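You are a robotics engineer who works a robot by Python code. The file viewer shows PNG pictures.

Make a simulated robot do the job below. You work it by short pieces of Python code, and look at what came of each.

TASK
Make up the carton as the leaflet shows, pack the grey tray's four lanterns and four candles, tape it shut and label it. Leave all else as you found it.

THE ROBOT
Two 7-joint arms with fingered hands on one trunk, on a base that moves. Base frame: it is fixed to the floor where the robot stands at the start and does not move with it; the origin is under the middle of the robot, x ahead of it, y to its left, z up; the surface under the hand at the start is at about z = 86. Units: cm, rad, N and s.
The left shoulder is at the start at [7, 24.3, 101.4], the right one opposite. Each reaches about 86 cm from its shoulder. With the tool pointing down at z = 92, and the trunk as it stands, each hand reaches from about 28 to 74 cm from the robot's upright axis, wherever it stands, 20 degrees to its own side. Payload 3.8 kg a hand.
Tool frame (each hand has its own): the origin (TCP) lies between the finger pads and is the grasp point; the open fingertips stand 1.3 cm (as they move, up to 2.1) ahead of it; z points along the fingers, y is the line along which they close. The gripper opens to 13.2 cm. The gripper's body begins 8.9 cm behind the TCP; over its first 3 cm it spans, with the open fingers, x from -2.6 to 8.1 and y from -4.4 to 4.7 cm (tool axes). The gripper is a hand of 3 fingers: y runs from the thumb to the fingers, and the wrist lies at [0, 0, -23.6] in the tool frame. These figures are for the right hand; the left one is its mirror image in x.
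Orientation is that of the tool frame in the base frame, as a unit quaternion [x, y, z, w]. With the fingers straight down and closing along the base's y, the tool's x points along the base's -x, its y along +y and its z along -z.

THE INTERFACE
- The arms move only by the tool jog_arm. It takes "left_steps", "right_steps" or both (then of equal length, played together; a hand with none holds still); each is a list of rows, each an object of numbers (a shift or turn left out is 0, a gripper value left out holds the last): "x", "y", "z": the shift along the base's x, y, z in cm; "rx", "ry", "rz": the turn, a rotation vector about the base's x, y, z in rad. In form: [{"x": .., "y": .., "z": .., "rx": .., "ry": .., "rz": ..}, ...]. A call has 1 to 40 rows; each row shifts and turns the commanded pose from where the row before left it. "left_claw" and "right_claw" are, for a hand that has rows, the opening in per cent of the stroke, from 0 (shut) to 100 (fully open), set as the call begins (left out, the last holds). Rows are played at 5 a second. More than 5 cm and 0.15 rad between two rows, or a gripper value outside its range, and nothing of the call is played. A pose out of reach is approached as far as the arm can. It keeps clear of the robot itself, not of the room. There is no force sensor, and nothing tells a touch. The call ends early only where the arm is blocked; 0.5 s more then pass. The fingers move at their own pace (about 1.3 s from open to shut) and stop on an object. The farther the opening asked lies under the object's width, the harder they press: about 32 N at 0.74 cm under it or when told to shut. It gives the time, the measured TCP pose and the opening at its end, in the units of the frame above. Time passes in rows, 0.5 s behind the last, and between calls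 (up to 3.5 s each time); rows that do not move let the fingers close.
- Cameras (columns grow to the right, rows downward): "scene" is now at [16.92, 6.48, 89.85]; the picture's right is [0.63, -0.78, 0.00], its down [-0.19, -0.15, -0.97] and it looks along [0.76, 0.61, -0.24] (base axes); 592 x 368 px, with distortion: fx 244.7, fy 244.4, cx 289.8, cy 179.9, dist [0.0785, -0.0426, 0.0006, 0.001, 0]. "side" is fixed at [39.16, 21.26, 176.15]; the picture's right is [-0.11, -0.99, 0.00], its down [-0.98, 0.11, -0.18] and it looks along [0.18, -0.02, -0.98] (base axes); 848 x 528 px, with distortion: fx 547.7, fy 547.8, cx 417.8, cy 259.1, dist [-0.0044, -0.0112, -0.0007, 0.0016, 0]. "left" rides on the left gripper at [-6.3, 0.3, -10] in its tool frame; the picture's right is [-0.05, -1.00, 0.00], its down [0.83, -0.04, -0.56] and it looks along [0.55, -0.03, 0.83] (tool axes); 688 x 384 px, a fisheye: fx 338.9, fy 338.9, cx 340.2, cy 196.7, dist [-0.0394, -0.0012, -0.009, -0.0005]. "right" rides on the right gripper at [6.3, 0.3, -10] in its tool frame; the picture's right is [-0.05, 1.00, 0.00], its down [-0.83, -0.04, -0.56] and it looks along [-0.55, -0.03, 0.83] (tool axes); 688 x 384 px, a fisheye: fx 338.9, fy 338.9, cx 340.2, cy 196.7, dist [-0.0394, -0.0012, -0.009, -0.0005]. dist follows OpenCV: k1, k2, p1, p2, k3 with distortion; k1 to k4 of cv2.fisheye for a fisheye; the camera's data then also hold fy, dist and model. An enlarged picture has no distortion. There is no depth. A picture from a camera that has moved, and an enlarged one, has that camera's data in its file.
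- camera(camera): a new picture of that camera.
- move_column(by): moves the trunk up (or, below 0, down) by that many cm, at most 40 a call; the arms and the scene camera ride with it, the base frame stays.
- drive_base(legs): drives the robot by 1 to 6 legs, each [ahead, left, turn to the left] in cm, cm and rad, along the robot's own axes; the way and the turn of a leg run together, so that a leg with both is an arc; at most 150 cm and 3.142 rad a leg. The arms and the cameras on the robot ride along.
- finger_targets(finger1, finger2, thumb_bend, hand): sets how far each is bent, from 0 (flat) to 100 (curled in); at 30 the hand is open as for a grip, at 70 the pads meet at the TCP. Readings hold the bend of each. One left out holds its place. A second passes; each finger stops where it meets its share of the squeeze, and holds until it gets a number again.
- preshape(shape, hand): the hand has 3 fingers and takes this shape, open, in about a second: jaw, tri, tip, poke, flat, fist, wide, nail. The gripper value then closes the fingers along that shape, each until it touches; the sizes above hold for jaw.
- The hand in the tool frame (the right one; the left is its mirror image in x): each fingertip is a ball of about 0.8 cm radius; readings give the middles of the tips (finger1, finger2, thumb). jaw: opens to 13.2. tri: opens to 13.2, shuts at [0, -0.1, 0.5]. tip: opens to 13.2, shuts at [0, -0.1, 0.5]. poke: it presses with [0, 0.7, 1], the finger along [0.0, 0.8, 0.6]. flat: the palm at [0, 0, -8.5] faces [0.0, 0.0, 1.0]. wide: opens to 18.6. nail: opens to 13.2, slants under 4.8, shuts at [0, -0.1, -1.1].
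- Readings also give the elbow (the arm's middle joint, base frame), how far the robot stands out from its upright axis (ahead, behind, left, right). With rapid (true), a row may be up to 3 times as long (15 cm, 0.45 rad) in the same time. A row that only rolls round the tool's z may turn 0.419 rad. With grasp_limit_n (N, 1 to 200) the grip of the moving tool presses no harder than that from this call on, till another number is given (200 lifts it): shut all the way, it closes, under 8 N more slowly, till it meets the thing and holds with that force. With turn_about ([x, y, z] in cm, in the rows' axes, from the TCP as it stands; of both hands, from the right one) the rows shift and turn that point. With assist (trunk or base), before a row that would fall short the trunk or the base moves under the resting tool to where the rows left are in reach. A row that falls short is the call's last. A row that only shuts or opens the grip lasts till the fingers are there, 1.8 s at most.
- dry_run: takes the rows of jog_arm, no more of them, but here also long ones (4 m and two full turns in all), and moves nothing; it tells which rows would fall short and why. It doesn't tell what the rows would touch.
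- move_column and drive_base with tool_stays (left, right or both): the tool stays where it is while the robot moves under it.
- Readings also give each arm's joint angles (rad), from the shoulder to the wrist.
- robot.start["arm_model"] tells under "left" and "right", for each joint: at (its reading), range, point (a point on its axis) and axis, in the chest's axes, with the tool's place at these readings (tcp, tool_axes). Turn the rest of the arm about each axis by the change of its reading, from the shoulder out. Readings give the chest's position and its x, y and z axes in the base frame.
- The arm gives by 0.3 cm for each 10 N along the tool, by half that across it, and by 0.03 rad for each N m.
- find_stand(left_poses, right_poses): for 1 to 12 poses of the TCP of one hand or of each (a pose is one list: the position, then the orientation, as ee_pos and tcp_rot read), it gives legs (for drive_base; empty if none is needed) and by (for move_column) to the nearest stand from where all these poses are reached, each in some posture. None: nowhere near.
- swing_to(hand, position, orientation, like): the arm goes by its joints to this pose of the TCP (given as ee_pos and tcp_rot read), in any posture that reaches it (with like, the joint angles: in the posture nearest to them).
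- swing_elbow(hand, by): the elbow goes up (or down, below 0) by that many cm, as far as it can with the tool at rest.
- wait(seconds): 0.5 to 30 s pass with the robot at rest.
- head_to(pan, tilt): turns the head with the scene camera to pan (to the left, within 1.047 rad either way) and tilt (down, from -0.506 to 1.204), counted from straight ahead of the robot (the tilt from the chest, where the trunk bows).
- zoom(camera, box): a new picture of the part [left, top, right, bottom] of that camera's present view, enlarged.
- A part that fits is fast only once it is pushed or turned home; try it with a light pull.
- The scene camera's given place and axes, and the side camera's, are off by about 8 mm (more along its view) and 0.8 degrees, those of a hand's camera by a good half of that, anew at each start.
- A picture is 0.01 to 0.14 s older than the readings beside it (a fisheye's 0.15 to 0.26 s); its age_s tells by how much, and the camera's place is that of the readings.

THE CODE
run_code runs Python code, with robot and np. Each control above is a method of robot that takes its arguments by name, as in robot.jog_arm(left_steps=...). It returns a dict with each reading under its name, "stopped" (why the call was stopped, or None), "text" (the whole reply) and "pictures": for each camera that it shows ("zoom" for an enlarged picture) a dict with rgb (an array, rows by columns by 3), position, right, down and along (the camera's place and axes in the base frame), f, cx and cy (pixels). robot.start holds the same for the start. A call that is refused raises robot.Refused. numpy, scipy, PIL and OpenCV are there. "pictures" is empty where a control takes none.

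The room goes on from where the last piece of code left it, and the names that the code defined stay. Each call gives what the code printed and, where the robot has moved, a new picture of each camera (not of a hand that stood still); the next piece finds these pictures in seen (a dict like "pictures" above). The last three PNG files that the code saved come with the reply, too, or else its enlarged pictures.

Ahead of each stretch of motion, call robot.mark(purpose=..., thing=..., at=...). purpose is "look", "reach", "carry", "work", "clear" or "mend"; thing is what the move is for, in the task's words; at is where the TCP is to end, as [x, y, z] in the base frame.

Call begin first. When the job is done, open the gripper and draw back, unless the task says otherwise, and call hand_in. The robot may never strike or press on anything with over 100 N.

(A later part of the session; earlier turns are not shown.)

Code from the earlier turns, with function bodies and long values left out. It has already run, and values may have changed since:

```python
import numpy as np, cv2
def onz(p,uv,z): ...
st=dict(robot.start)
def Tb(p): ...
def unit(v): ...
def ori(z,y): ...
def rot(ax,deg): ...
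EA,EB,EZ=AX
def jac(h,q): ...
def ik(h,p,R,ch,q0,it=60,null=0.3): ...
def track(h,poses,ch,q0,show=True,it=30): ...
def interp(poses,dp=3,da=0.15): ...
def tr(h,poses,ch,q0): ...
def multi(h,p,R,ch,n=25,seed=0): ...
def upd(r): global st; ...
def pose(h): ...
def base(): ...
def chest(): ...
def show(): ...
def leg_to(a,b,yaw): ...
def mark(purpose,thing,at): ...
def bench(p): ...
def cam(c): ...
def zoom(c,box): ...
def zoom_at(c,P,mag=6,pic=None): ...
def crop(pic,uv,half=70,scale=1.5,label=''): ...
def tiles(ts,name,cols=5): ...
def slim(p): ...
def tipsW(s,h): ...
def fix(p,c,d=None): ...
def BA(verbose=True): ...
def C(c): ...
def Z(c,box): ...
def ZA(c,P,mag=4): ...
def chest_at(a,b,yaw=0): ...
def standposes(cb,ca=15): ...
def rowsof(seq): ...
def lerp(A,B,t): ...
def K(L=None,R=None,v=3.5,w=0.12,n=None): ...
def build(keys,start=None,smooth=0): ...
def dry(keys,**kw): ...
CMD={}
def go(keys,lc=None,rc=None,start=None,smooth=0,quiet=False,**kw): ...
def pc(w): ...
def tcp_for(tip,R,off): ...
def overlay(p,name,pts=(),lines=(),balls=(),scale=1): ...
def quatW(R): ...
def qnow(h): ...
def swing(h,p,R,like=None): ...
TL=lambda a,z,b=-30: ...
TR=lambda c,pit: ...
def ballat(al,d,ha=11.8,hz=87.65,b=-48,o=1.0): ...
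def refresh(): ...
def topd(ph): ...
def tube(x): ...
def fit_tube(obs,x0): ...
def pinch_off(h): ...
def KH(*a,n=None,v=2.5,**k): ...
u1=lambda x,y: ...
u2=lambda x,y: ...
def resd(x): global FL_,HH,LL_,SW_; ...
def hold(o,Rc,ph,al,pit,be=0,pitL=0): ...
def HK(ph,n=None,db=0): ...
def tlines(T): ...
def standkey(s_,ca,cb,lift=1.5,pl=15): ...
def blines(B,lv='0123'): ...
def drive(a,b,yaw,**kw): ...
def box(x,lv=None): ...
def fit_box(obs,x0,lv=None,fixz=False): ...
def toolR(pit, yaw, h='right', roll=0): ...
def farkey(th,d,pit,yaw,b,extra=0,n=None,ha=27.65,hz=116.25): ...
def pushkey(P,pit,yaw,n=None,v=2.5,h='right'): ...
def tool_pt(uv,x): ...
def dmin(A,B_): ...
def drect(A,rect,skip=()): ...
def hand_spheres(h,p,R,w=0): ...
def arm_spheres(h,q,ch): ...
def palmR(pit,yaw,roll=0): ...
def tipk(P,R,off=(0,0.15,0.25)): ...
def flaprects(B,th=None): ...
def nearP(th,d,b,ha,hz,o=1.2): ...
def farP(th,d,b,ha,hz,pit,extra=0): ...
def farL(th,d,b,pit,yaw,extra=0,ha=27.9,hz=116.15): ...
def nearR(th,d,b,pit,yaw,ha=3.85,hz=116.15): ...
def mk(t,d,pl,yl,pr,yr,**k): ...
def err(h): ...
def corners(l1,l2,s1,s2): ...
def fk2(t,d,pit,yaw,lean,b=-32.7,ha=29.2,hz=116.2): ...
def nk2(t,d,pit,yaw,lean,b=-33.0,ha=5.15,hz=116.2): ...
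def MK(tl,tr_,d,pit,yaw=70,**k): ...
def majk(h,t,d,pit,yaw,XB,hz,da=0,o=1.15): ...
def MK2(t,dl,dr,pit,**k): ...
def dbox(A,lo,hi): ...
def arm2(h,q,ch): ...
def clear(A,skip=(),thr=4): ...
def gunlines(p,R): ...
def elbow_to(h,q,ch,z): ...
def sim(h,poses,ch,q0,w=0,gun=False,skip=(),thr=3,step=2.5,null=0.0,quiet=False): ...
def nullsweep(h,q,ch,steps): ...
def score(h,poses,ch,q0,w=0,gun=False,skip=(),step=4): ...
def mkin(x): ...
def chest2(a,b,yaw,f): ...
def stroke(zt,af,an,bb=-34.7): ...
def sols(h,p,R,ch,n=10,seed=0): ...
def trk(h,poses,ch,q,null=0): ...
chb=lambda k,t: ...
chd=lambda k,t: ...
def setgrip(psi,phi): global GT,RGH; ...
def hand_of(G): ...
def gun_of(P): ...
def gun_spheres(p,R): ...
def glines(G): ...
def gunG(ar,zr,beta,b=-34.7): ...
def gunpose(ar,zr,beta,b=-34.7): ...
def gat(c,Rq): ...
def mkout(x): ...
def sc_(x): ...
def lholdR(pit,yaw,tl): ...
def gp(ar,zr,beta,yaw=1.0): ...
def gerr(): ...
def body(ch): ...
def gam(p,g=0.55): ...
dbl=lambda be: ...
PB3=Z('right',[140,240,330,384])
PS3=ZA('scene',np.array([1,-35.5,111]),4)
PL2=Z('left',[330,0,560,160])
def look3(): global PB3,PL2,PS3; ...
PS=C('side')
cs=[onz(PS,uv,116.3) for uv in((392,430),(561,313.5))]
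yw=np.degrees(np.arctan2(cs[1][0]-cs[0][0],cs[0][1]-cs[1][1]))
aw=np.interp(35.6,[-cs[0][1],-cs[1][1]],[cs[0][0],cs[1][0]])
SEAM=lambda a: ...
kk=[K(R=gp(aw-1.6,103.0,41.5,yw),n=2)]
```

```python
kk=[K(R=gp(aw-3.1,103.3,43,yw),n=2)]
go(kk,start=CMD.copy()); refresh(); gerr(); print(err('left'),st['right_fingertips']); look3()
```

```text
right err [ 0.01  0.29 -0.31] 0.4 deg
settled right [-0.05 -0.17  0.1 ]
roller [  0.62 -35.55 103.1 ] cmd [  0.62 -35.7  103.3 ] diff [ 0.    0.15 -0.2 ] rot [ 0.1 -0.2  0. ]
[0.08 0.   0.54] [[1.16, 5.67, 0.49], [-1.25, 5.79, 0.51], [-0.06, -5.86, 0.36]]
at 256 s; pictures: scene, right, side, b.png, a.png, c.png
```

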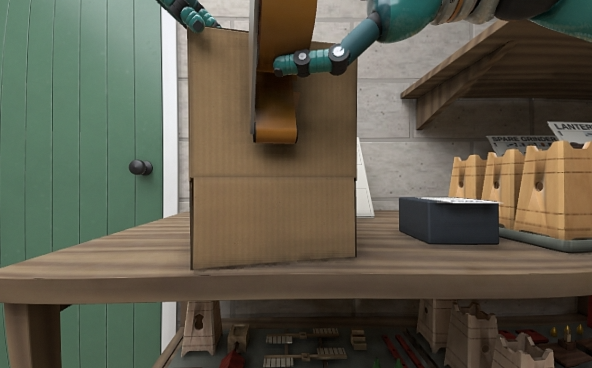

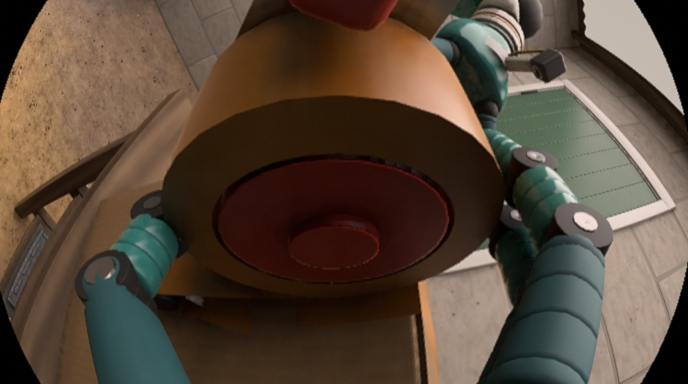

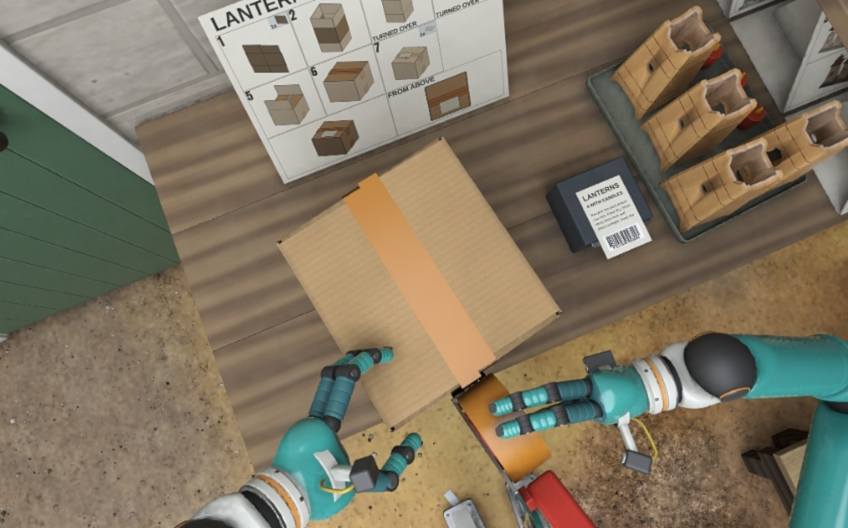

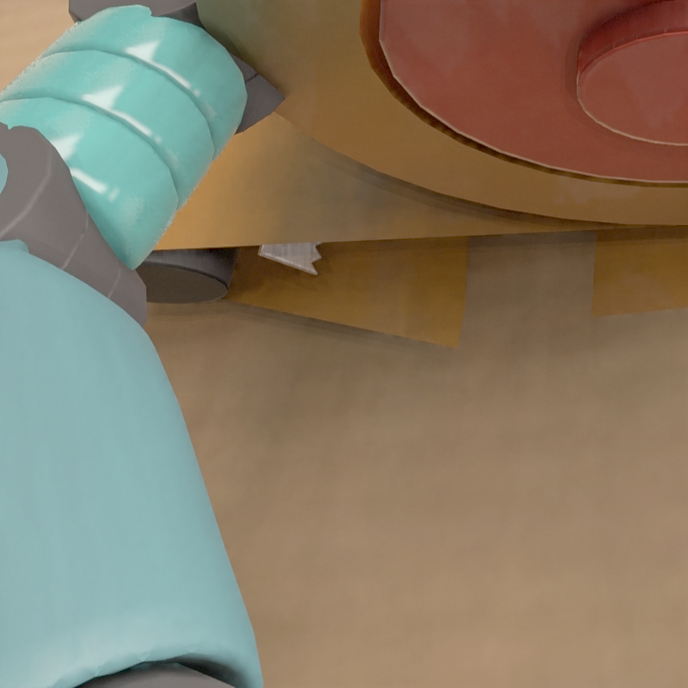

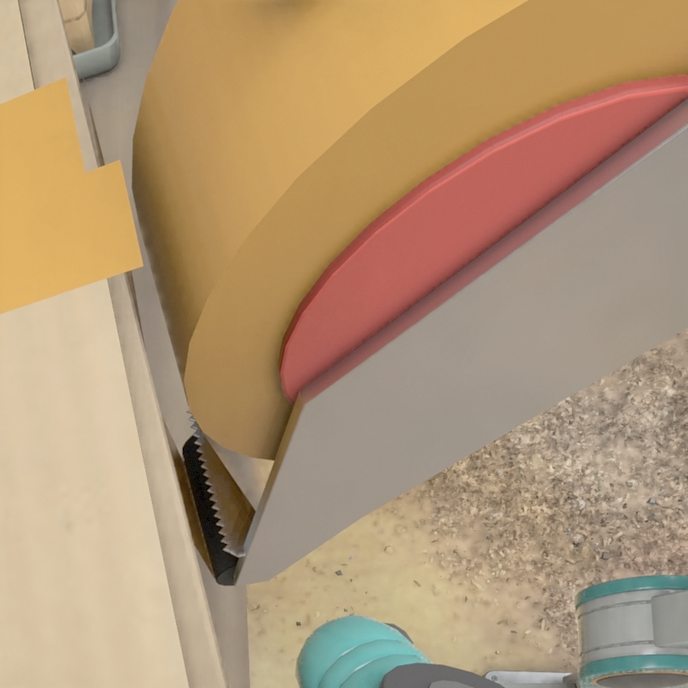

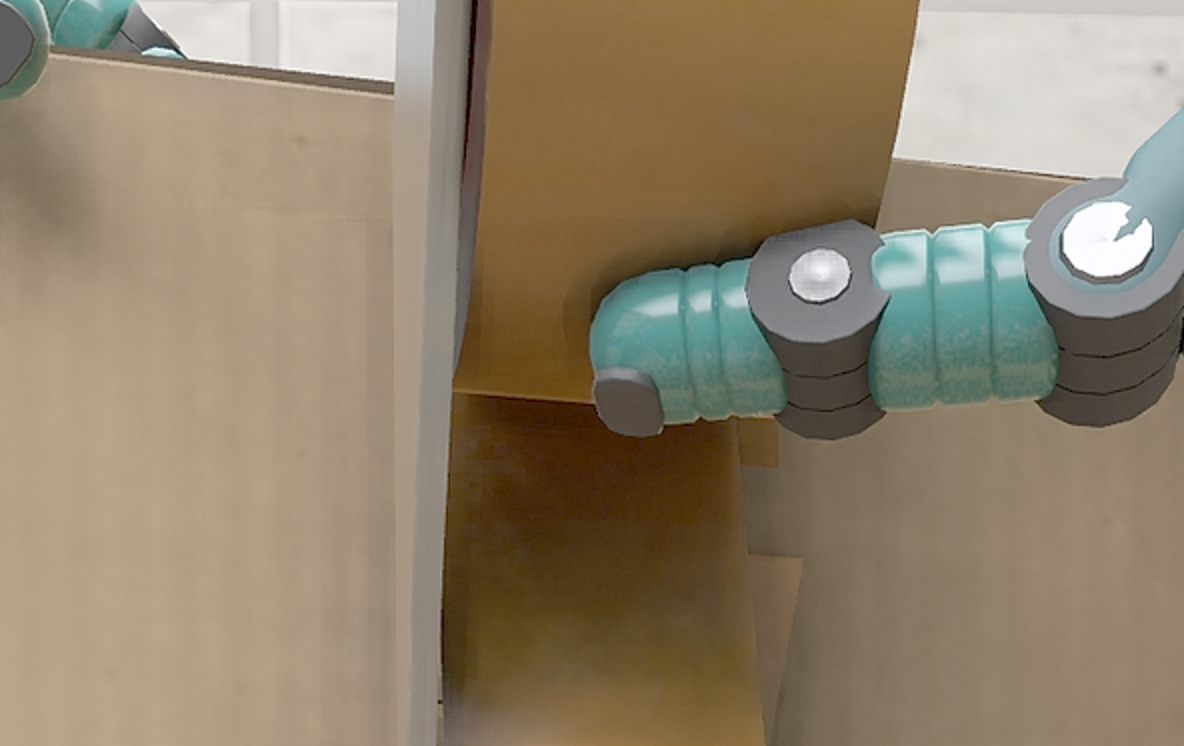

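```python
Rc_=rot(EZ,yw); SA=np.array([aw+0.1,-36.0,109.2])
def gun_pts():
    P=[(10.4+5.3*np.cos(t),5.9+5.3*np.sin(t),z) for t in np.linspace(0,2*np.pi,36) for z in(-2.6,2.6)]
    P+=[(1.25*np.cos(t),1.25*np.sin(t),z) for t in np.linspace(0,2*np.pi,18) for z in(-2.6,2.7)]
    P+=[(1.05+5.55*t,-0.68+10.3*t,z) for t in np.linspace(0,1,10) for z in(-2.5,2.5)]+[(1.0,2.55,z) for z in(-2.6,2.6)]
    P+=[(x,y,3.0) for x,y in((-0.8,-0.3),(-0.8,0.8),(4,4),(8,7),(13,7),(18.5,7),(18.5,0),(10,0))]+[(x,y,z) for x in(17,23,29) for y in(2.2,4.4) for z in(-1.6,1.6)]
    return np.array(P)
GP=gun_pts()
def twist(psi,beta,dz,gap=0.6,dv=0):
    Rq=rot(EZ,-psi)@gunG(0,0,beta)[1]; Q=GP@Rq.T+[0,0,dz]
    u=-gap-Q[Q[:,2]<7.9][:,0].max(); o=np.array([u,1.25*np.sin(np.radians(psi))+dv,dz])
    d=Rq.T@(-o); L=np.hypot(d[0],d[1]); phi=np.degrees(np.arctan2(d[1],d[0])-np.arcsin(1.25/L))
    return (SA+Rc_@o,Rc_@Rq),phi,np.linalg.norm(d),d[2]
TW=[(25,42,-5.6),(50,42,-5.2),(75,45,-4.8),(90,55,-4.8),(90,70,-5.0),(90,72,-6.5)]
poses=[CMD['right']]
for t in TW:
    G,phi,L,lat=twist(*t); print(t,G[0],'phi %.0f len %.1f lat %.1f'%(phi,L,lat)); poses.append(hand_of(G))
q=sim('right',poses,chest(),qnow('right'),w=9.7,skip=('carton','tent'))
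LS=hand_spheres('left',*pose('left'),8.5)+arm2('left',qnow('left'),chest())
print([dmin(hand_spheres('right',*p,9.7)+gun_spheres(*p),LS) for p in poses]); print([dmin(hand_spheres('right',*p,9.7)+gun_spheres(*p),body(chest())) for p in poses])
kk=[K(R=p,w=0.11) for p in poses[1:]]; r=dry(kk,start=CMD.copy())
```

```text
(25, 42, -5.6) [  0.71 -36.1  103.6 ] phi 65 len 6.4 lat 0.8
(50, 42, -5.2) [  0.07 -35.79 104.  ] phi 67 len 6.4 lat 2.2
(75, 45, -4.8) [ -0.14 -35.58 104.4 ] phi 55 len 6.2 lat 3.3
(90, 55, -4.8) [  0.04 -35.5  104.4 ] phi 35 len 6.1 lat 3.6
(90, 70, -5.0) [  0.04 -35.5  104.2 ] phi 20 len 6.3 lat 3.6
(90, 72, -6.5) [  0.04 -35.5  102.7 ] phi 18 len 7.5 lat 3.6
r [ -3.1 -35.8 114.9] q [ 1.64  1.34 -0.65  2.46  0.85 -0.63  1.26] err 0.0 marg 0.05 elb [-19. -84. 109.] {}
r [ -3.2 -33.9 115.3] q [ 1.41 -0.4  -0.07  2.51 -0.18 -1.91  0.06] err 0.9 marg 0.00 elb [-21. -40.  89.] {}
r [ -2.1 -33.  115.9] q [ 1.4  -0.4  -0.43  2.33 -0.8  -1.83  0.33] err 0.0 marg 0.00 elb [-22. -39.  89.] {}
r [ -0.7 -34.5 116.3] q [ 1.5  -0.4  -0.42  2.17 -1.03 -1.89  0.57] err 0.0 marg 0.00 elb [-21. -39.  91.] {}
r [ -0.1 -37.6 116. ] q [ 1.53 -0.4  -0.28  2.25 -0.95 -1.95  0.7 ] err 0.0 marg 0.00 elb [-20. -39.  91.] {}
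r [ -0.  -38.  114.4] q [ 1.47 -0.4  -0.31  2.28 -0.94 -1.93  0.73] err 0.0 marg 0.00 elb [-21. -39.  90.] {}
[(5.1, 'roll', 'tip'), (5.4, 'roll', 'tip'), (3.0, 'roll', 'tip'), (0.1, 'plate', 'f'), (-0.1, 'handle', 'cam'), (3.2, 'handle', 'cam'), (3.4, 'plate', 'tip')]
[(15.1, 'handle', 'chest'), (13.2, 'wrist', 'chest'), (4.1, 'wrist', 'chest'), (2.9, 'wrist', 'chest'), (4.3, 'wrist', 'chest'), (6.3, 'wrist', 'chest'), (5.5, 'wrist', 'chest')]
19 rows: right hand would fall short: row 6, 7, 8, 9, 10, 11, 12, 13, 14, 15, 16, 17, 18, 19 (row 6: joint 4 at its end (1 is at the shoulder); short by 0.4 cm and 0.087 rad; another posture of the arm reaches the last pose; with assist the robot looks for a place from which the rows are in reach)
right fingertips at the last pose, as now bent (base frame): [[36.4, 9.5, 118.9], [36.5, 7.7, 117.3], [32.6, 15.6, 109.7]]
at 256 s; pictures: scene, side
```

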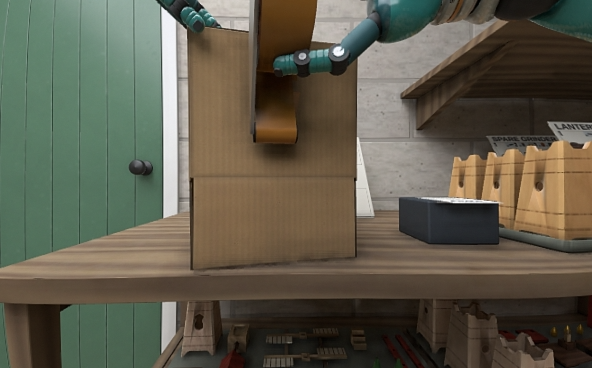

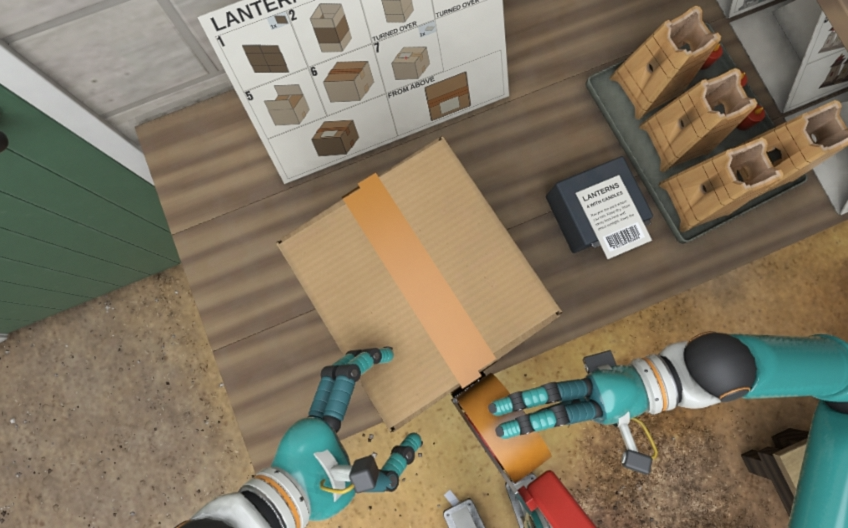

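```python
TW=[(25,43,-5.4),(50,48,-4.6),(72,58,-4.2),(88,68,-4.6),(90,74,-6.5)]
poses=[CMD['right']]
for t in TW:
    G,phi,L,lat=twist(*t); print(t,G[0],'phi %.0f len %.1f lat %.1f'%(phi,L,lat)); poses.append(hand_of(G))
print([dmin(hand_spheres('right',*p,9.7)+gun_spheres(*p),LS)[0] for p in interp(poses,da=0.2)])
bn=np.array(base())
for S4 in ((-59,-36,0),(-58,-40,-8),(-62,-38,0)):
    print(S4); chf=lambda k,t: chest2(*(bn+(np.array(S4)-bn)*t),0.72); c4=chest2(*S4,0.72)
    q=sim('right',[poses[0]]*2,chf,qnow('right'),w=9.7,skip=('carton','tent')); sim('left',[pose('left')]*2,chf,qnow('left'),skip=('carton','tent'))
    q=sim('right',poses,c4,q,w=9.7,skip=('carton','tent')); print([dmin(hand_spheres('right',*p,9.7)+gun_spheres(*p),body(c4))[0] for p in poses])
```

```text
(25, 43, -5.4) [  0.53 -36.14 103.8 ] phi 66 len 6.3 lat 0.9
(50, 48, -4.6) [ -0.63 -35.93 104.6 ] phi 67 len 6.4 lat 2.7
(72, 58, -4.2) [ -0.88 -35.75 105.  ] phi 48 len 6.3 lat 4.0
(88, 68, -4.6) [ -0.08 -35.52 104.6 ] phi 24 len 6.0 lat 3.7
(90, 74, -6.5) [  0.04 -35.5  102.7 ] phi 16 len 7.5 lat 3.6
[5.1, 5.2, 5.3, 5.5, 5.0, 4.2, 3.5, 3.1, 2.3, 1.8, 2.1, 2.7, 3.9]
(-59, -36, 0)
r [ -2.8 -37.  114.7] q [ 1.49  0.97 -0.48  1.64  2.22 -0.85 -0.45] err 0.0 marg 0.54 elb [-25. -78. 102.] {}
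l [  4.3 -26.6 116.8] q [ 1.97  0.91 -0.57  1.09  1.81 -1.58  0.63] err 0.0 marg 0.43 elb [-22.   0. 114.] {}
r [ -3.1 -35.9 115.2] q [ 1.72  1.26 -0.89  2.06  1.14 -0.37  0.85] err 0.0 marg 0.46 elb [-28. -82. 110.] {}
r [ -3.  -34.8 116.3] q [ 1.74  0.98 -0.75  2.22  0.55 -1.16  1.45] err 0.0 marg 0.29 elb [-23. -75. 108.] {}
r [ -1.6 -35.6 116.9] q [ 1.88  0.76 -0.82  2.13  0.4  -1.67  1.71] err 0.0 marg 0.30 elb [-20. -68. 109.] {}
r [ -0.3 -37.2 116.4] q [ 1.93  0.63 -0.84  2.01  0.31 -1.91  1.9 ] err 0.0 marg 0.09 elb [-19. -64. 109.] {}
r [  0.  -38.4 114.3] q [ 1.86  0.64 -0.82  2.03  0.28 -1.92  1.98] err 0.0 marg 0.09 elb [-19. -64. 107.] {}
[24.8, 23.4, 15.4, 14.1, 15.7, 15.3]
(-58, -40, -8)
r [ -2.8 -37.  114.7] q [ 1.66  0.73 -0.62  1.52  2.16 -0.82 -0.46] err 0.0 marg 0.56 elb [-25. -78. 103.] {}
l [  4.3 -26.6 116.8] q [ 1.78  1.2  -0.44  1.29  1.89 -1.62  0.68] err 0.0 marg 0.39 elb [-20.   0. 112.] {}
r [ -3.1 -35.9 115.2] q [ 1.85  0.96 -0.98  1.94  1.02 -0.42  0.92] err 0.0 marg 0.57 elb [-27. -83. 110.] {}
r [ -3.  -34.8 116.3] q [ 1.85  0.69 -0.84  2.07  0.48 -1.16  1.43] err 0.0 marg 0.44 elb [-23. -75. 107.] {}
r [ -1.6 -35.6 116.9] q [ 1.96  0.48 -0.87  1.96  0.33 -1.63  1.69] err 0.0 marg 0.38 elb [-21. -68. 109.] {}
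r [ -0.3 -37.2 116.4] q [ 2.    0.36 -0.88  1.81  0.23 -1.85  1.87] err 0.0 marg 0.16 elb [-21. -64. 109.] {}
r [  0.  -38.4 114.3] q [ 1.94  0.36 -0.86  1.84  0.2  -1.86  1.96] err 0.0 marg 0.15 elb [-21. -65. 107.] {}
[23.4, 22.0, 14.9, 13.1, 13.7, 13.5]
(-62, -38, 0)
r [ -2.8 -37.  114.7] q [ 1.56  0.89 -0.52  1.49  2.2  -0.89 -0.5 ] err 0.0 marg 0.57 elb [-26. -77. 102.] {}
l [  4.3 -26.6 116.8] q [ 2.03  0.86 -0.59  0.86  1.78 -1.62  0.47] err 0.0 marg 0.38 elb [-24.  -4. 115.] {}
r [ -3.1 -35.9 115.2] q [ 1.77  1.17 -0.95  1.93  1.18 -0.36  0.77] err 0.0 marg 0.58 elb [-29. -82. 110.] {}
r [ -3.  -34.8 116.3] q [ 1.76  0.9  -0.79  2.09  0.52 -1.11  1.4 ] err 0.0 marg 0.42 elb [-25. -75. 107.] {}
r [ -1.6 -35.6 116.9] q [ 1.88  0.69 -0.83  2.    0.36 -1.59  1.67] err 0.0 marg 0.41 elb [-22. -68. 109.] {}
r [ -0.3 -37.2 116.4] q [ 1.93  0.57 -0.84  1.86  0.25 -1.83  1.85] err 0.0 marg 0.18 elb [-22. -64. 109.] {}
r [  0.  -38.4 114.3] q [ 1.86  0.57 -0.82  1.89  0.23 -1.84  1.94] err 0.0 marg 0.17 elb [-22. -64. 107.] {}
[27.7, 25.5, 17.9, 17.0, 18.3, 18.2]
at 256 s; pictures: none, as the robot has not moved
```

```python
mark('work','cut the tape',poses[-1][0])
r=drive(-59,-38,-4,tool_stays='both'); print(r['stopped']); print(err('left'),err('right'))
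TW=[(25,43,-4.8),(50,48,-3.6),(72,58,-3.5),(88,70,-5.0)]
poses=[hand_of(twist(*t)[0]) for t in TW]; print([np.round(twist(*t)[1:],1) for t in TW])
kk=[K(R=p,w=0.11) for p in poses]; r=dry(kk)
if 'every row is in reach' in r['text']:
    go(kk,smooth=1); refresh(); gerr(); print(err('left'),st['right_fingertips'])
    PB3=Z('right',[140,240,330,384]); gam(PB3).save('b.png'); PL2=Z('left',[330,0,560,160]); gam(PL2).save('a.png')
    PS3=ZA('scene',np.array([1,-35.5,108]),5); gam(PS3).resize((1184,746)).save('c.png')
```

```text
base [-59.18 -37.53  -4.01]
None
[ 0.1  -0.23  0.55] [ 0.08 -0.04 -0.33]
[array([67.9,  5.8,  0.9]), array([71.6,  5.7,  2.7]), array([51. ,  5.8,  3.9]), array([21.5,  6.4,  3.7])]
17 rows: every row is in reach
right fingertips at the last pose, as now bent (base frame): [[36.1, 9.9, 120.9], [36.2, 8.1, 119.3], [32.2, 15.7, 111.5]]
right err [ 0.01  0.15 -0.08] 0.5 deg
settled left [-0.17 -0.03  0.  ]
settled right [ 0.12 -0.18  0.29]
roller [  0.  -35.6 104.4] cmd [ -0.09 -35.53 104.2 ] diff [ 0.09 -0.07  0.2 ] rot [-0.2  0.2 -0.2]
[ 0.07 -0.28  0.49] [[1.16, 5.67, 0.49], [-1.2, 5.6, 0.47], [-0.06, -5.86, 0.36]]
at 262 s; pictures: scene, right, side, b.png, a.png, c.png
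```

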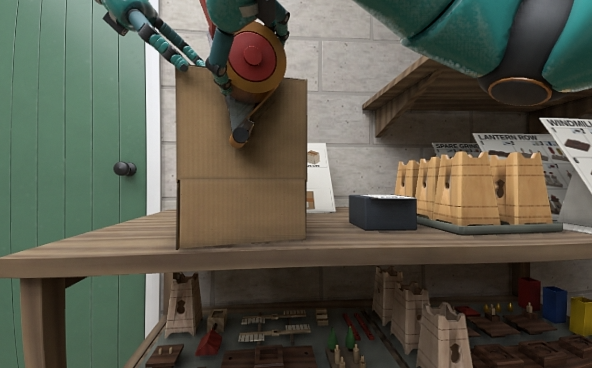

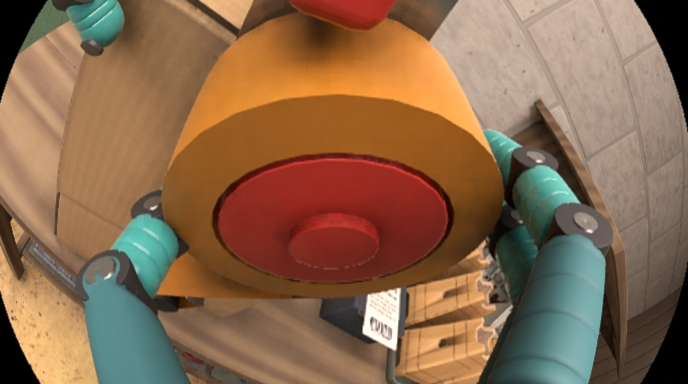

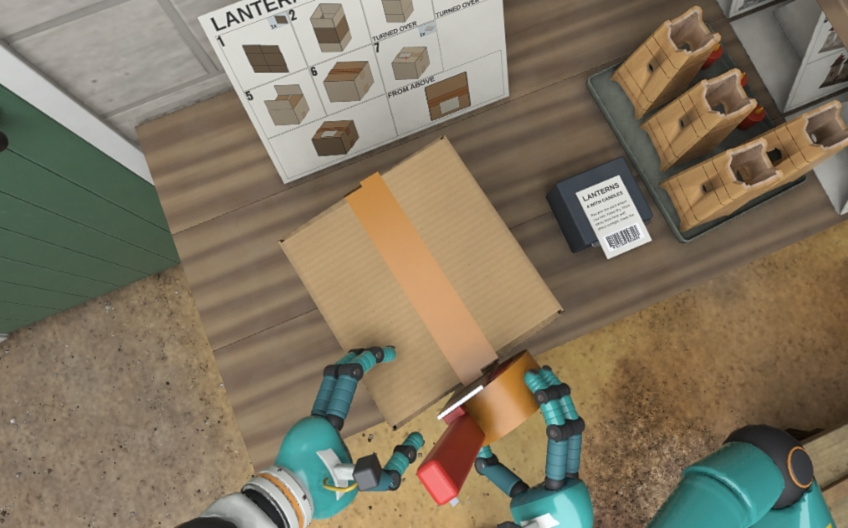

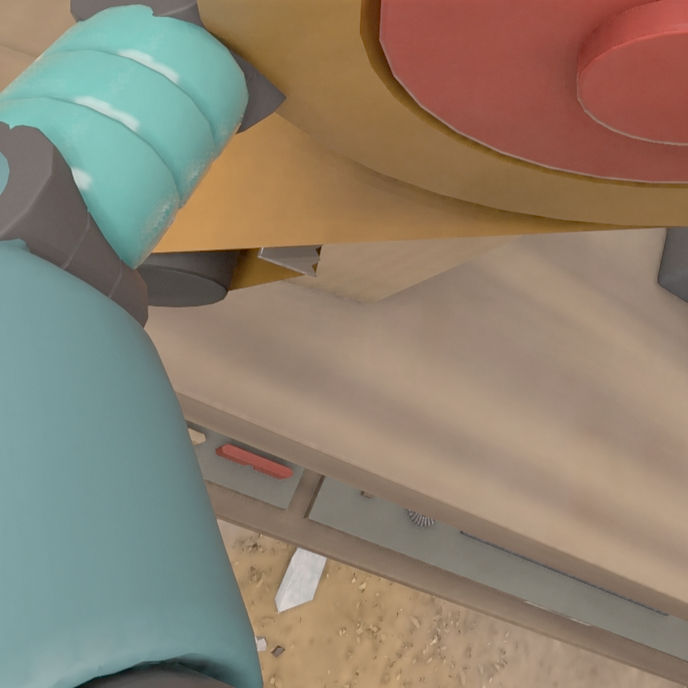

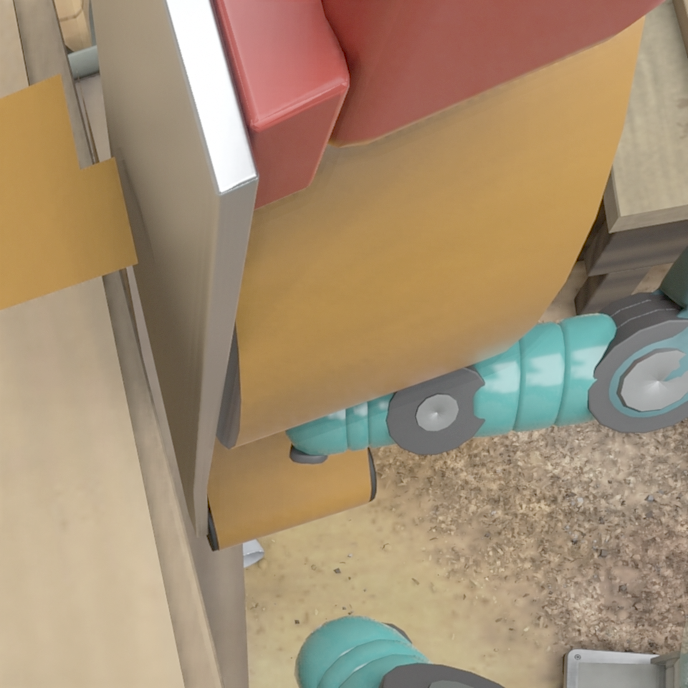

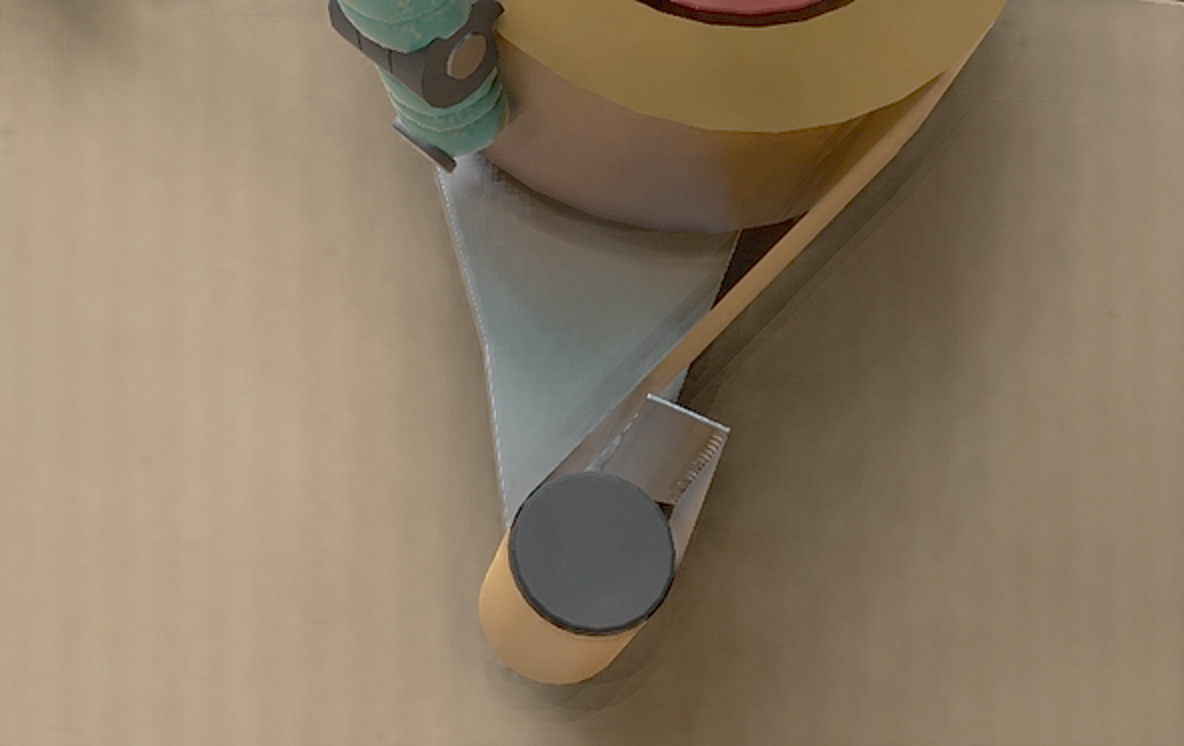

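```python
Pn=pose('right'); tg=(Pn[0]+[-2.5,-9,2.0],rot(EZ,12)@Pn[1])
mark('clear','tape gun',tg[0])
go([K(R=(Pn[0]+[-1.5,-1,0.3],Pn[1]),v=1.5),K(R=tg,v=2.5)],smooth=1); refresh(); show()
PS3=ZA('scene',np.array([3,-35.5,108]),4); gam(PS3,0.7).resize((1184,746)).save('c.png')
PL2=Z('left',[330,0,560,160]); gam(PL2).save('a.png')
```

```text
right err [ 0.04  0.23 -0.16] 0.6 deg
settled left [-0.17 -0.02 -0.01]
settled right [ 0.16 -0.11  0.26]
left [  4.3  -26.86 116.76] z [ 0.22 -0.71 -0.67] y [ 0.95 -0.    0.31] w 8.51 q [ 1.93  1.06 -0.5   1.21  1.83 -1.62  0.67] elb [-20.51  -0.21 112.65]
right [ -2.34 -46.52 118.29] z [ 0.96  0.19 -0.22] y [ 0.29 -0.61  0.74] w 9.61 q [ 1.82  0.83 -0.57  2.21  0.54 -1.71  1.75] elb [-22.83 -75.56 106.9 ]
base [-59.18 -37.53  -4.01] trunk [-37.2, 11.0] t 264.0
at 264 s; pictures: scene, right, side, c.png, a.png
```

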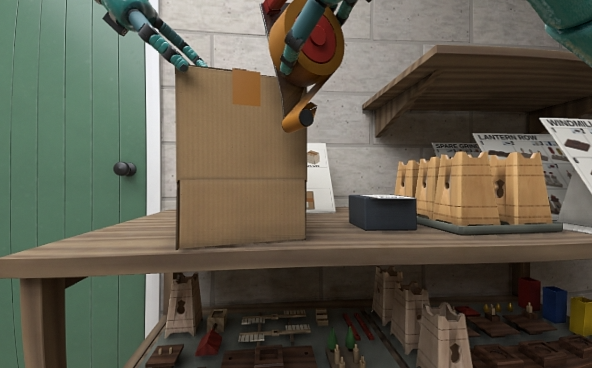

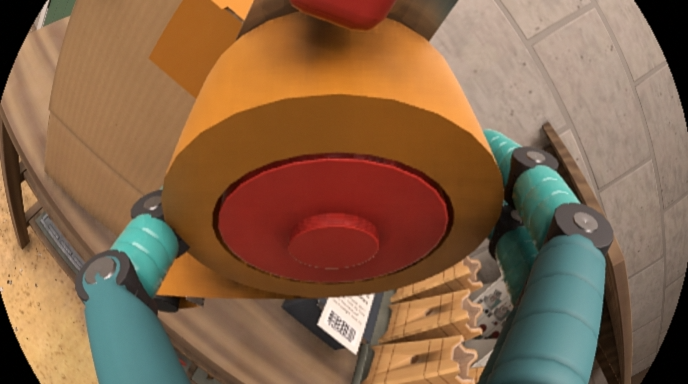

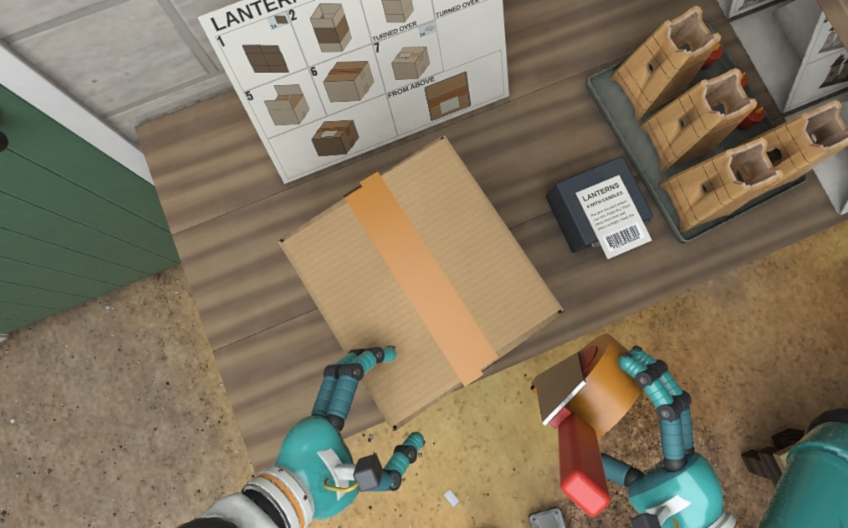

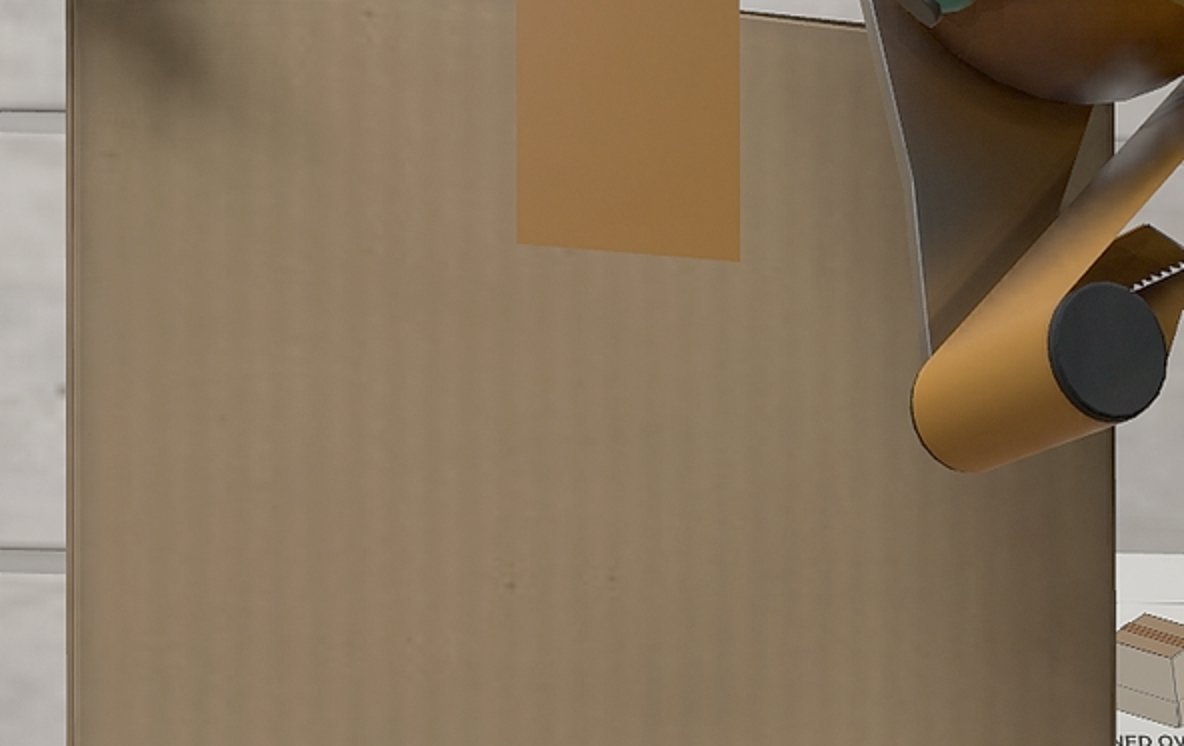

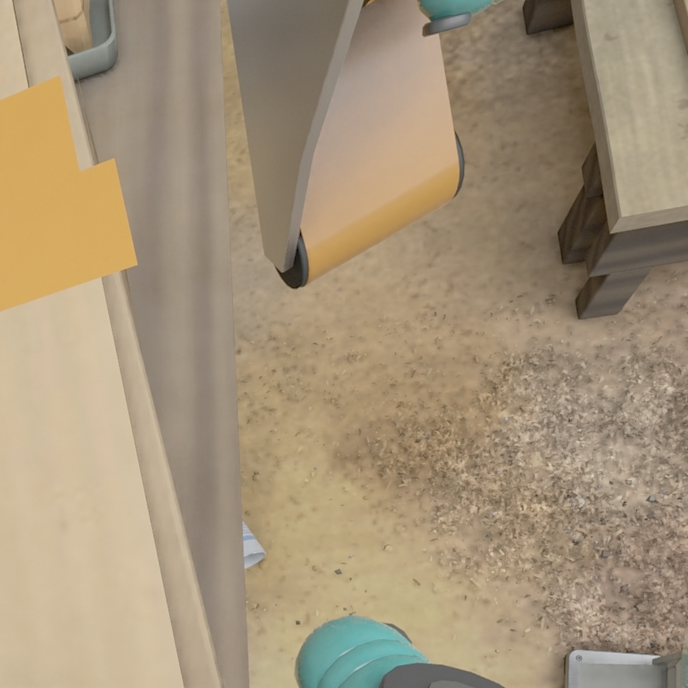

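```python
PS=C('side'); PSC=C('scene')
cs={k:onz(PS,uv,116.3) for k,uv in dict(NL=(395,429),NR=(563,312),FL=(280,240),FR=(443,136)).items()}; print(cs)
CC=np.mean(list(cs.values()),axis=0); dv_=(cs['FL']-cs['NL'])+(cs['FR']-cs['NR']); YC=np.degrees(np.arctan2(dv_[1],dv_[0])); du_=(cs['NL']-cs['NR'])+(cs['FL']-cs['FR']); print(CC,YC,np.degrees(np.arctan2(-du_[0],du_[1])),np.linalg.norm(du_)/2,np.linalg.norm(dv_)/2)
def obox(A,c,yaw,half,z0,z1):
    Rz=rot(EZ,-yaw); return dbox([(Rz@(x[0]-[c[0],c[1],0]),x[1],x[2]) for x in A],(-half[0],-half[1],z0),(half[0],half[1],z1))
RPK=rot(EZ,62)@ori(-EZ,EA); cPK=np.array([31.5,-58.0,89.15]); PPK=gat(cPK,RPK); print(PPK)
S5=(-37,-35,6); bn=np.array(base()); c5=chest2(*S5,0.72)
def ride(P,b0,b1): Rz=rot(EZ,b1[2]-b0[2]); return np.array([b1[0],b1[1],0])+Rz@(P[0]-[b0[0],b0[1],0]),Rz@P[1]
Pabove=(PPK[0]+[0,-0.5,14],rot(EB,-15)@PPK[1]); Ppre=ride(Pabove,S5,bn); print(Ppre[0])
mid=(np.array([0,-60,114.]),lerp(pose('right'),Ppre,0.45)[1])
q=sim('right',[pose('right'),mid,Ppre],chest(),qnow('right'),w=9.7,gun=True,skip=('carton','tent'))
print([obox(hand_spheres('right',*p,9.7)+gun_spheres(*p),CC,YC,(12.4,11.3),86,117)[0] for p in interp([pose('right'),mid,Ppre]+[ride(Ppre,bn,bn+(np.array(S5)-bn)*t) for t in(.25,.5,.75,1)]+[PPK],dp=4)])
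q=sim('right',[Pabove,(PPK[0]+[0,0,4],PPK[1]),PPK],c5,q,w=9.7,gun=True,skip=('carton','tent')); qpk=q
def flipP(h,c,yaw,ang,half):
    s_=1 if h=='left' else -1
    R0_=ori(-s_*EB,-EA)     # jaw line level, camera underneath
    Rz=rot(EZ,yaw)@rot(EB,ang); return np.array(c)+Rz@[0,s_*half,0],Rz@R0_
cF=np.array([CC[0],CC[1],103.0])
for h,q0,p0 in (('right',qpk,(PPK[0]+[-2,0,9],PPK[1])),('left',qnow('left'),pose('left'))):
    print(h,'camera dir',flipP(h,cF,YC,0,12)[1][:,0]*(1 if h=='right' else -1))
    q=sim(h,[p0,flipP(h,cF,YC,0,17)],c5,q0,w=13,skip=('carton','tent'))
    for sg in(1,-1):
        print(' dir',sg); sim(h,[flipP(h,cF,YC,0,12)]+[flipP(h,cF+[2,0,7],YC*(1-t),sg*180*t,12) for t in(0,.25,.5,.75,1)]+[flipP(h,[18,-32,99.7],0,sg*180,12)],c5,q,w=13,skip=('carton','tent'))
```

```text
{'NL': array([  1.56, -25.54, 116.3 ]), 'NR': array([  6.11, -47.22, 116.3 ]), 'FL': array([ 25.41, -21.13, 116.3 ]), 'FR': array([ 29.98, -42.87, 116.3 ])}
[ 15.77 -34.19 116.3 ] 10.411405723358694 11.857738614266426 22.18108628268005 24.256181894223634
(array([ 31.51, -58.  ,  89.72]), array([[-0.94, -0.  ,  0.33],
       [ 0.  ,  1.  , -0.  ],
       [-0.33, -0.  , -0.94]]))
[  4.21 -72.58 103.72]
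r [  0. -60. 114.] q [ 1.72  1.28 -0.48  1.95  1.28 -1.4   0.52] err 0.0 marg 0.31 elb [-31. -87. 110.] {}
r [  4.2 -72.6 103.7] q [ 1.8   1.29 -0.79  1.64  1.23 -1.58 -0.76] err 0.0 marg 0.43 elb [-31. -86. 111.] {'lanN': (-0.4, 'roller')}
[3.4, 3.7, 4.3, 4.6, 5.2, 6.1, 7.2, 8.6, 9.7, 10.7, 11.7, 12.8, 14.1, 15.4, 16.9, 18.3, 16.2, 14.7, 12.2, 9.7, 8.0, 7.1, 6.3, 5.4, 5.2, 5.1, 4.9, 4.8]
r [ 31.5 -58.   93.7] q [ 1.7   1.15 -0.88  1.4   1.31 -1.59 -0.87] err 0.0 marg 0.42 elb [  0. -75. 108.] {'block': (0.7, 'plate')}
r [ 31.5 -58.   89.7] q [ 1.62  1.14 -0.9   1.43  1.28 -1.52 -0.85] err 0.0 marg 0.46 elb [  0. -76. 106.] {'block': (0.7, 'plate')}
right camera dir [ 0.  0. -1.]
r [ 18.8 -50.9 103. ] q [ 1.07  1.   -0.11  1.29  2.51 -1.53 -2.78] err 0.0 marg 0.22 elb [ -5. -78.  94.] {'lanN': (-1.7, 'fore'), 'block': (0.8, 'cam')}
 dir 1
r [ 19.9 -46.  110. ] q [ 1.25  0.98 -0.16  1.32  2.48 -1.43 -2.64] err 0.0 marg 0.30 elb [ -2. -76.  97.] {'block': (1.8, 'fore'), 'lanN': (2.7, 'fore')}
r [ 19.4 -46.1 110. ] q [ 1.23  1.12 -0.3   1.4   2.64 -1.29 -1.93] err 0.0 marg 0.23 elb [ -4. -79.  99.] {'lanN': (1.5, 'fore')}
r [ 18.9 -46.1 110. ] q [ 1.23  1.26 -0.46  1.49  2.81 -1.16 -1.25] err 0.0 marg 0.06 elb [ -5. -81. 102.] {'lanN': (1.2, 'fore')}
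r [ 18.3 -46.2 110. ] q [ 1.2   1.32 -0.48  1.56  2.86 -1.07 -0.5 ] err 0.0 marg 0.00 elb [ -7. -83. 103.] {'lanN': (1.5, 'fore')}
r [ 17.8 -46.2 110. ] q [ 1.15  1.36 -0.44  1.64  2.86 -0.99  0.3 ] err 0.0 marg 0.00 elb [ -8. -84. 103.] {'lanN': (1.6, 'fore')}
r [ 18.  -44.   99.7] q [ 1.02  1.22 -0.49  1.63  2.8  -0.96  0.12] err 0.0 marg 0.01 elb [ -8. -82.  98.] {'lanN': (1.5, 'fore'), 'block': (1.1, 'fore')}
 dir -1
r [ 19.9 -46.  110. ] q [ 1.25  0.98 -0.16  1.32  2.48 -1.43 -2.64] err 0.0 marg 0.30 elb [ -2. -76.  97.] {'block': (1.8, 'fore'), 'lanN': (2.7, 'fore')}
r [ 19.4 -46.1 110. ] q [ 1.38  0.34  0.71  1.45  1.64 -2.01 -3.  ] err 0.8 marg 0.00 elb [  1. -59.  91.] {'lanN': (2.9, 'fore'), 'block': (0.0, 'fore')}
r [ 18.9 -46.1 110. ] q [ 1.35  0.31  0.73  1.9   1.57 -2.01 -3.  ] err 12.2 marg 0.00 elb [  1. -59.  90.] {'block': (0.5, 'fore')}
r [ 18.3 -46.2 110. ] q [ 1.12  0.24  0.5   2.13  1.54 -2.01 -3.  ] err 29.6 marg 0.00 elb [ -4. -59.  84.] {}
r [ 17.8 -46.2 110. ] q [ 1.27  1.45 -0.66  1.64 -0.09  0.97 -2.99] err 37.0 marg 0.00 elb [ -8. -84. 106.] {'lanN': (2.7, 'fore')}
r [ 18.  -44.   99.7] q [ 1.    1.2  -0.47  1.63 -0.37  0.97 -3.  ] err 0.0 marg 0.00 elb [ -8. -82.  97.] {'lanN': (1.5, 'fore'), 'block': (1.0, 'fore')}
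left camera dir [-0. -0. -1.]
l [ 12.7 -17.5 103. ] q [ 0.93  0.68  0.15  1.75  2.04 -1.3  -2.41] err 0.0 marg 0.25 elb [-16.   8.  86.] {}
 dir 1
l [ 15.6 -22.4 110. ] q [ 1.16  0.68  0.04  1.71  1.97 -1.22 -2.26] err 0.0 marg 0.68 elb [-10.   6.  90.] {}
l [ 16.1 -22.3 110. ] q [ 1.19  0.75 -0.05  1.64  2.1  -1.19 -1.57] err 0.0 marg 0.76 elb [-10.   8.  92.] {}
l [ 16.7 -22.2 110. ] q [ 1.24  0.84 -0.18  1.56  2.26 -1.16 -0.89] err 0.0 marg 0.60 elb [-10.   9.  94.] {}
l [ 17.2 -22.2 110. ] q [ 1.31  0.92 -0.33  1.48  2.43 -1.15 -0.23] err 0.0 marg 0.43 elb [-9. 10. 97.] {}
l [ 17.8 -22.2 110. ] q [ 1.4   0.98 -0.5   1.4   2.61 -1.16  0.42] err 0.0 marg 0.25 elb [ -9.  11. 100.] {}
l [ 18.  -20.   99.7] q [ 1.24  0.93 -0.51  1.33  2.6  -1.24  0.22] err 0.0 marg 0.25 elb [-11.  11.  95.] {}
 dir -1
l [ 15.6 -22.4 110. ] q [ 1.16  0.68  0.04  1.71  1.97 -1.22 -2.26] err 0.0 marg 0.68 elb [-10.   6.  90.] {}
l [ 16.1 -22.3 110. ] q [ 1.23  0.4   0.3   1.64  1.74 -1.55 -3.  ] err 0.0 marg 0.00 elb [-7. -2. 88.] {}
l [ 16.7 -22.2 110. ] q [ 0.94  0.32  0.18  1.83  1.69 -1.55 -3.  ] err 23.5 marg 0.00 elb [-14.  -2.  81.] {}
l [ 17.2 -22.2 110. ] q [ 1.99  1.29 -1.59  1.51  0.33  1.02 -2.55] err 33.3 marg 0.00 elb [-11.  13. 114.] {}
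l [ 17.8 -22.2 110. ] q [ 1.62  1.17 -0.97  1.41 -0.12  1.07 -3.  ] err 0.0 marg 0.00 elb [-10.  13. 107.] {}
l [ 18.  -20.   99.7] q [ 1.28  0.99 -0.64  1.33 -0.42  1.2  -3.  ] err 0.0 marg 0.00 elb [-11.  12.  97.] {}
at 264 s; pictures: none, as the robot has not moved
```

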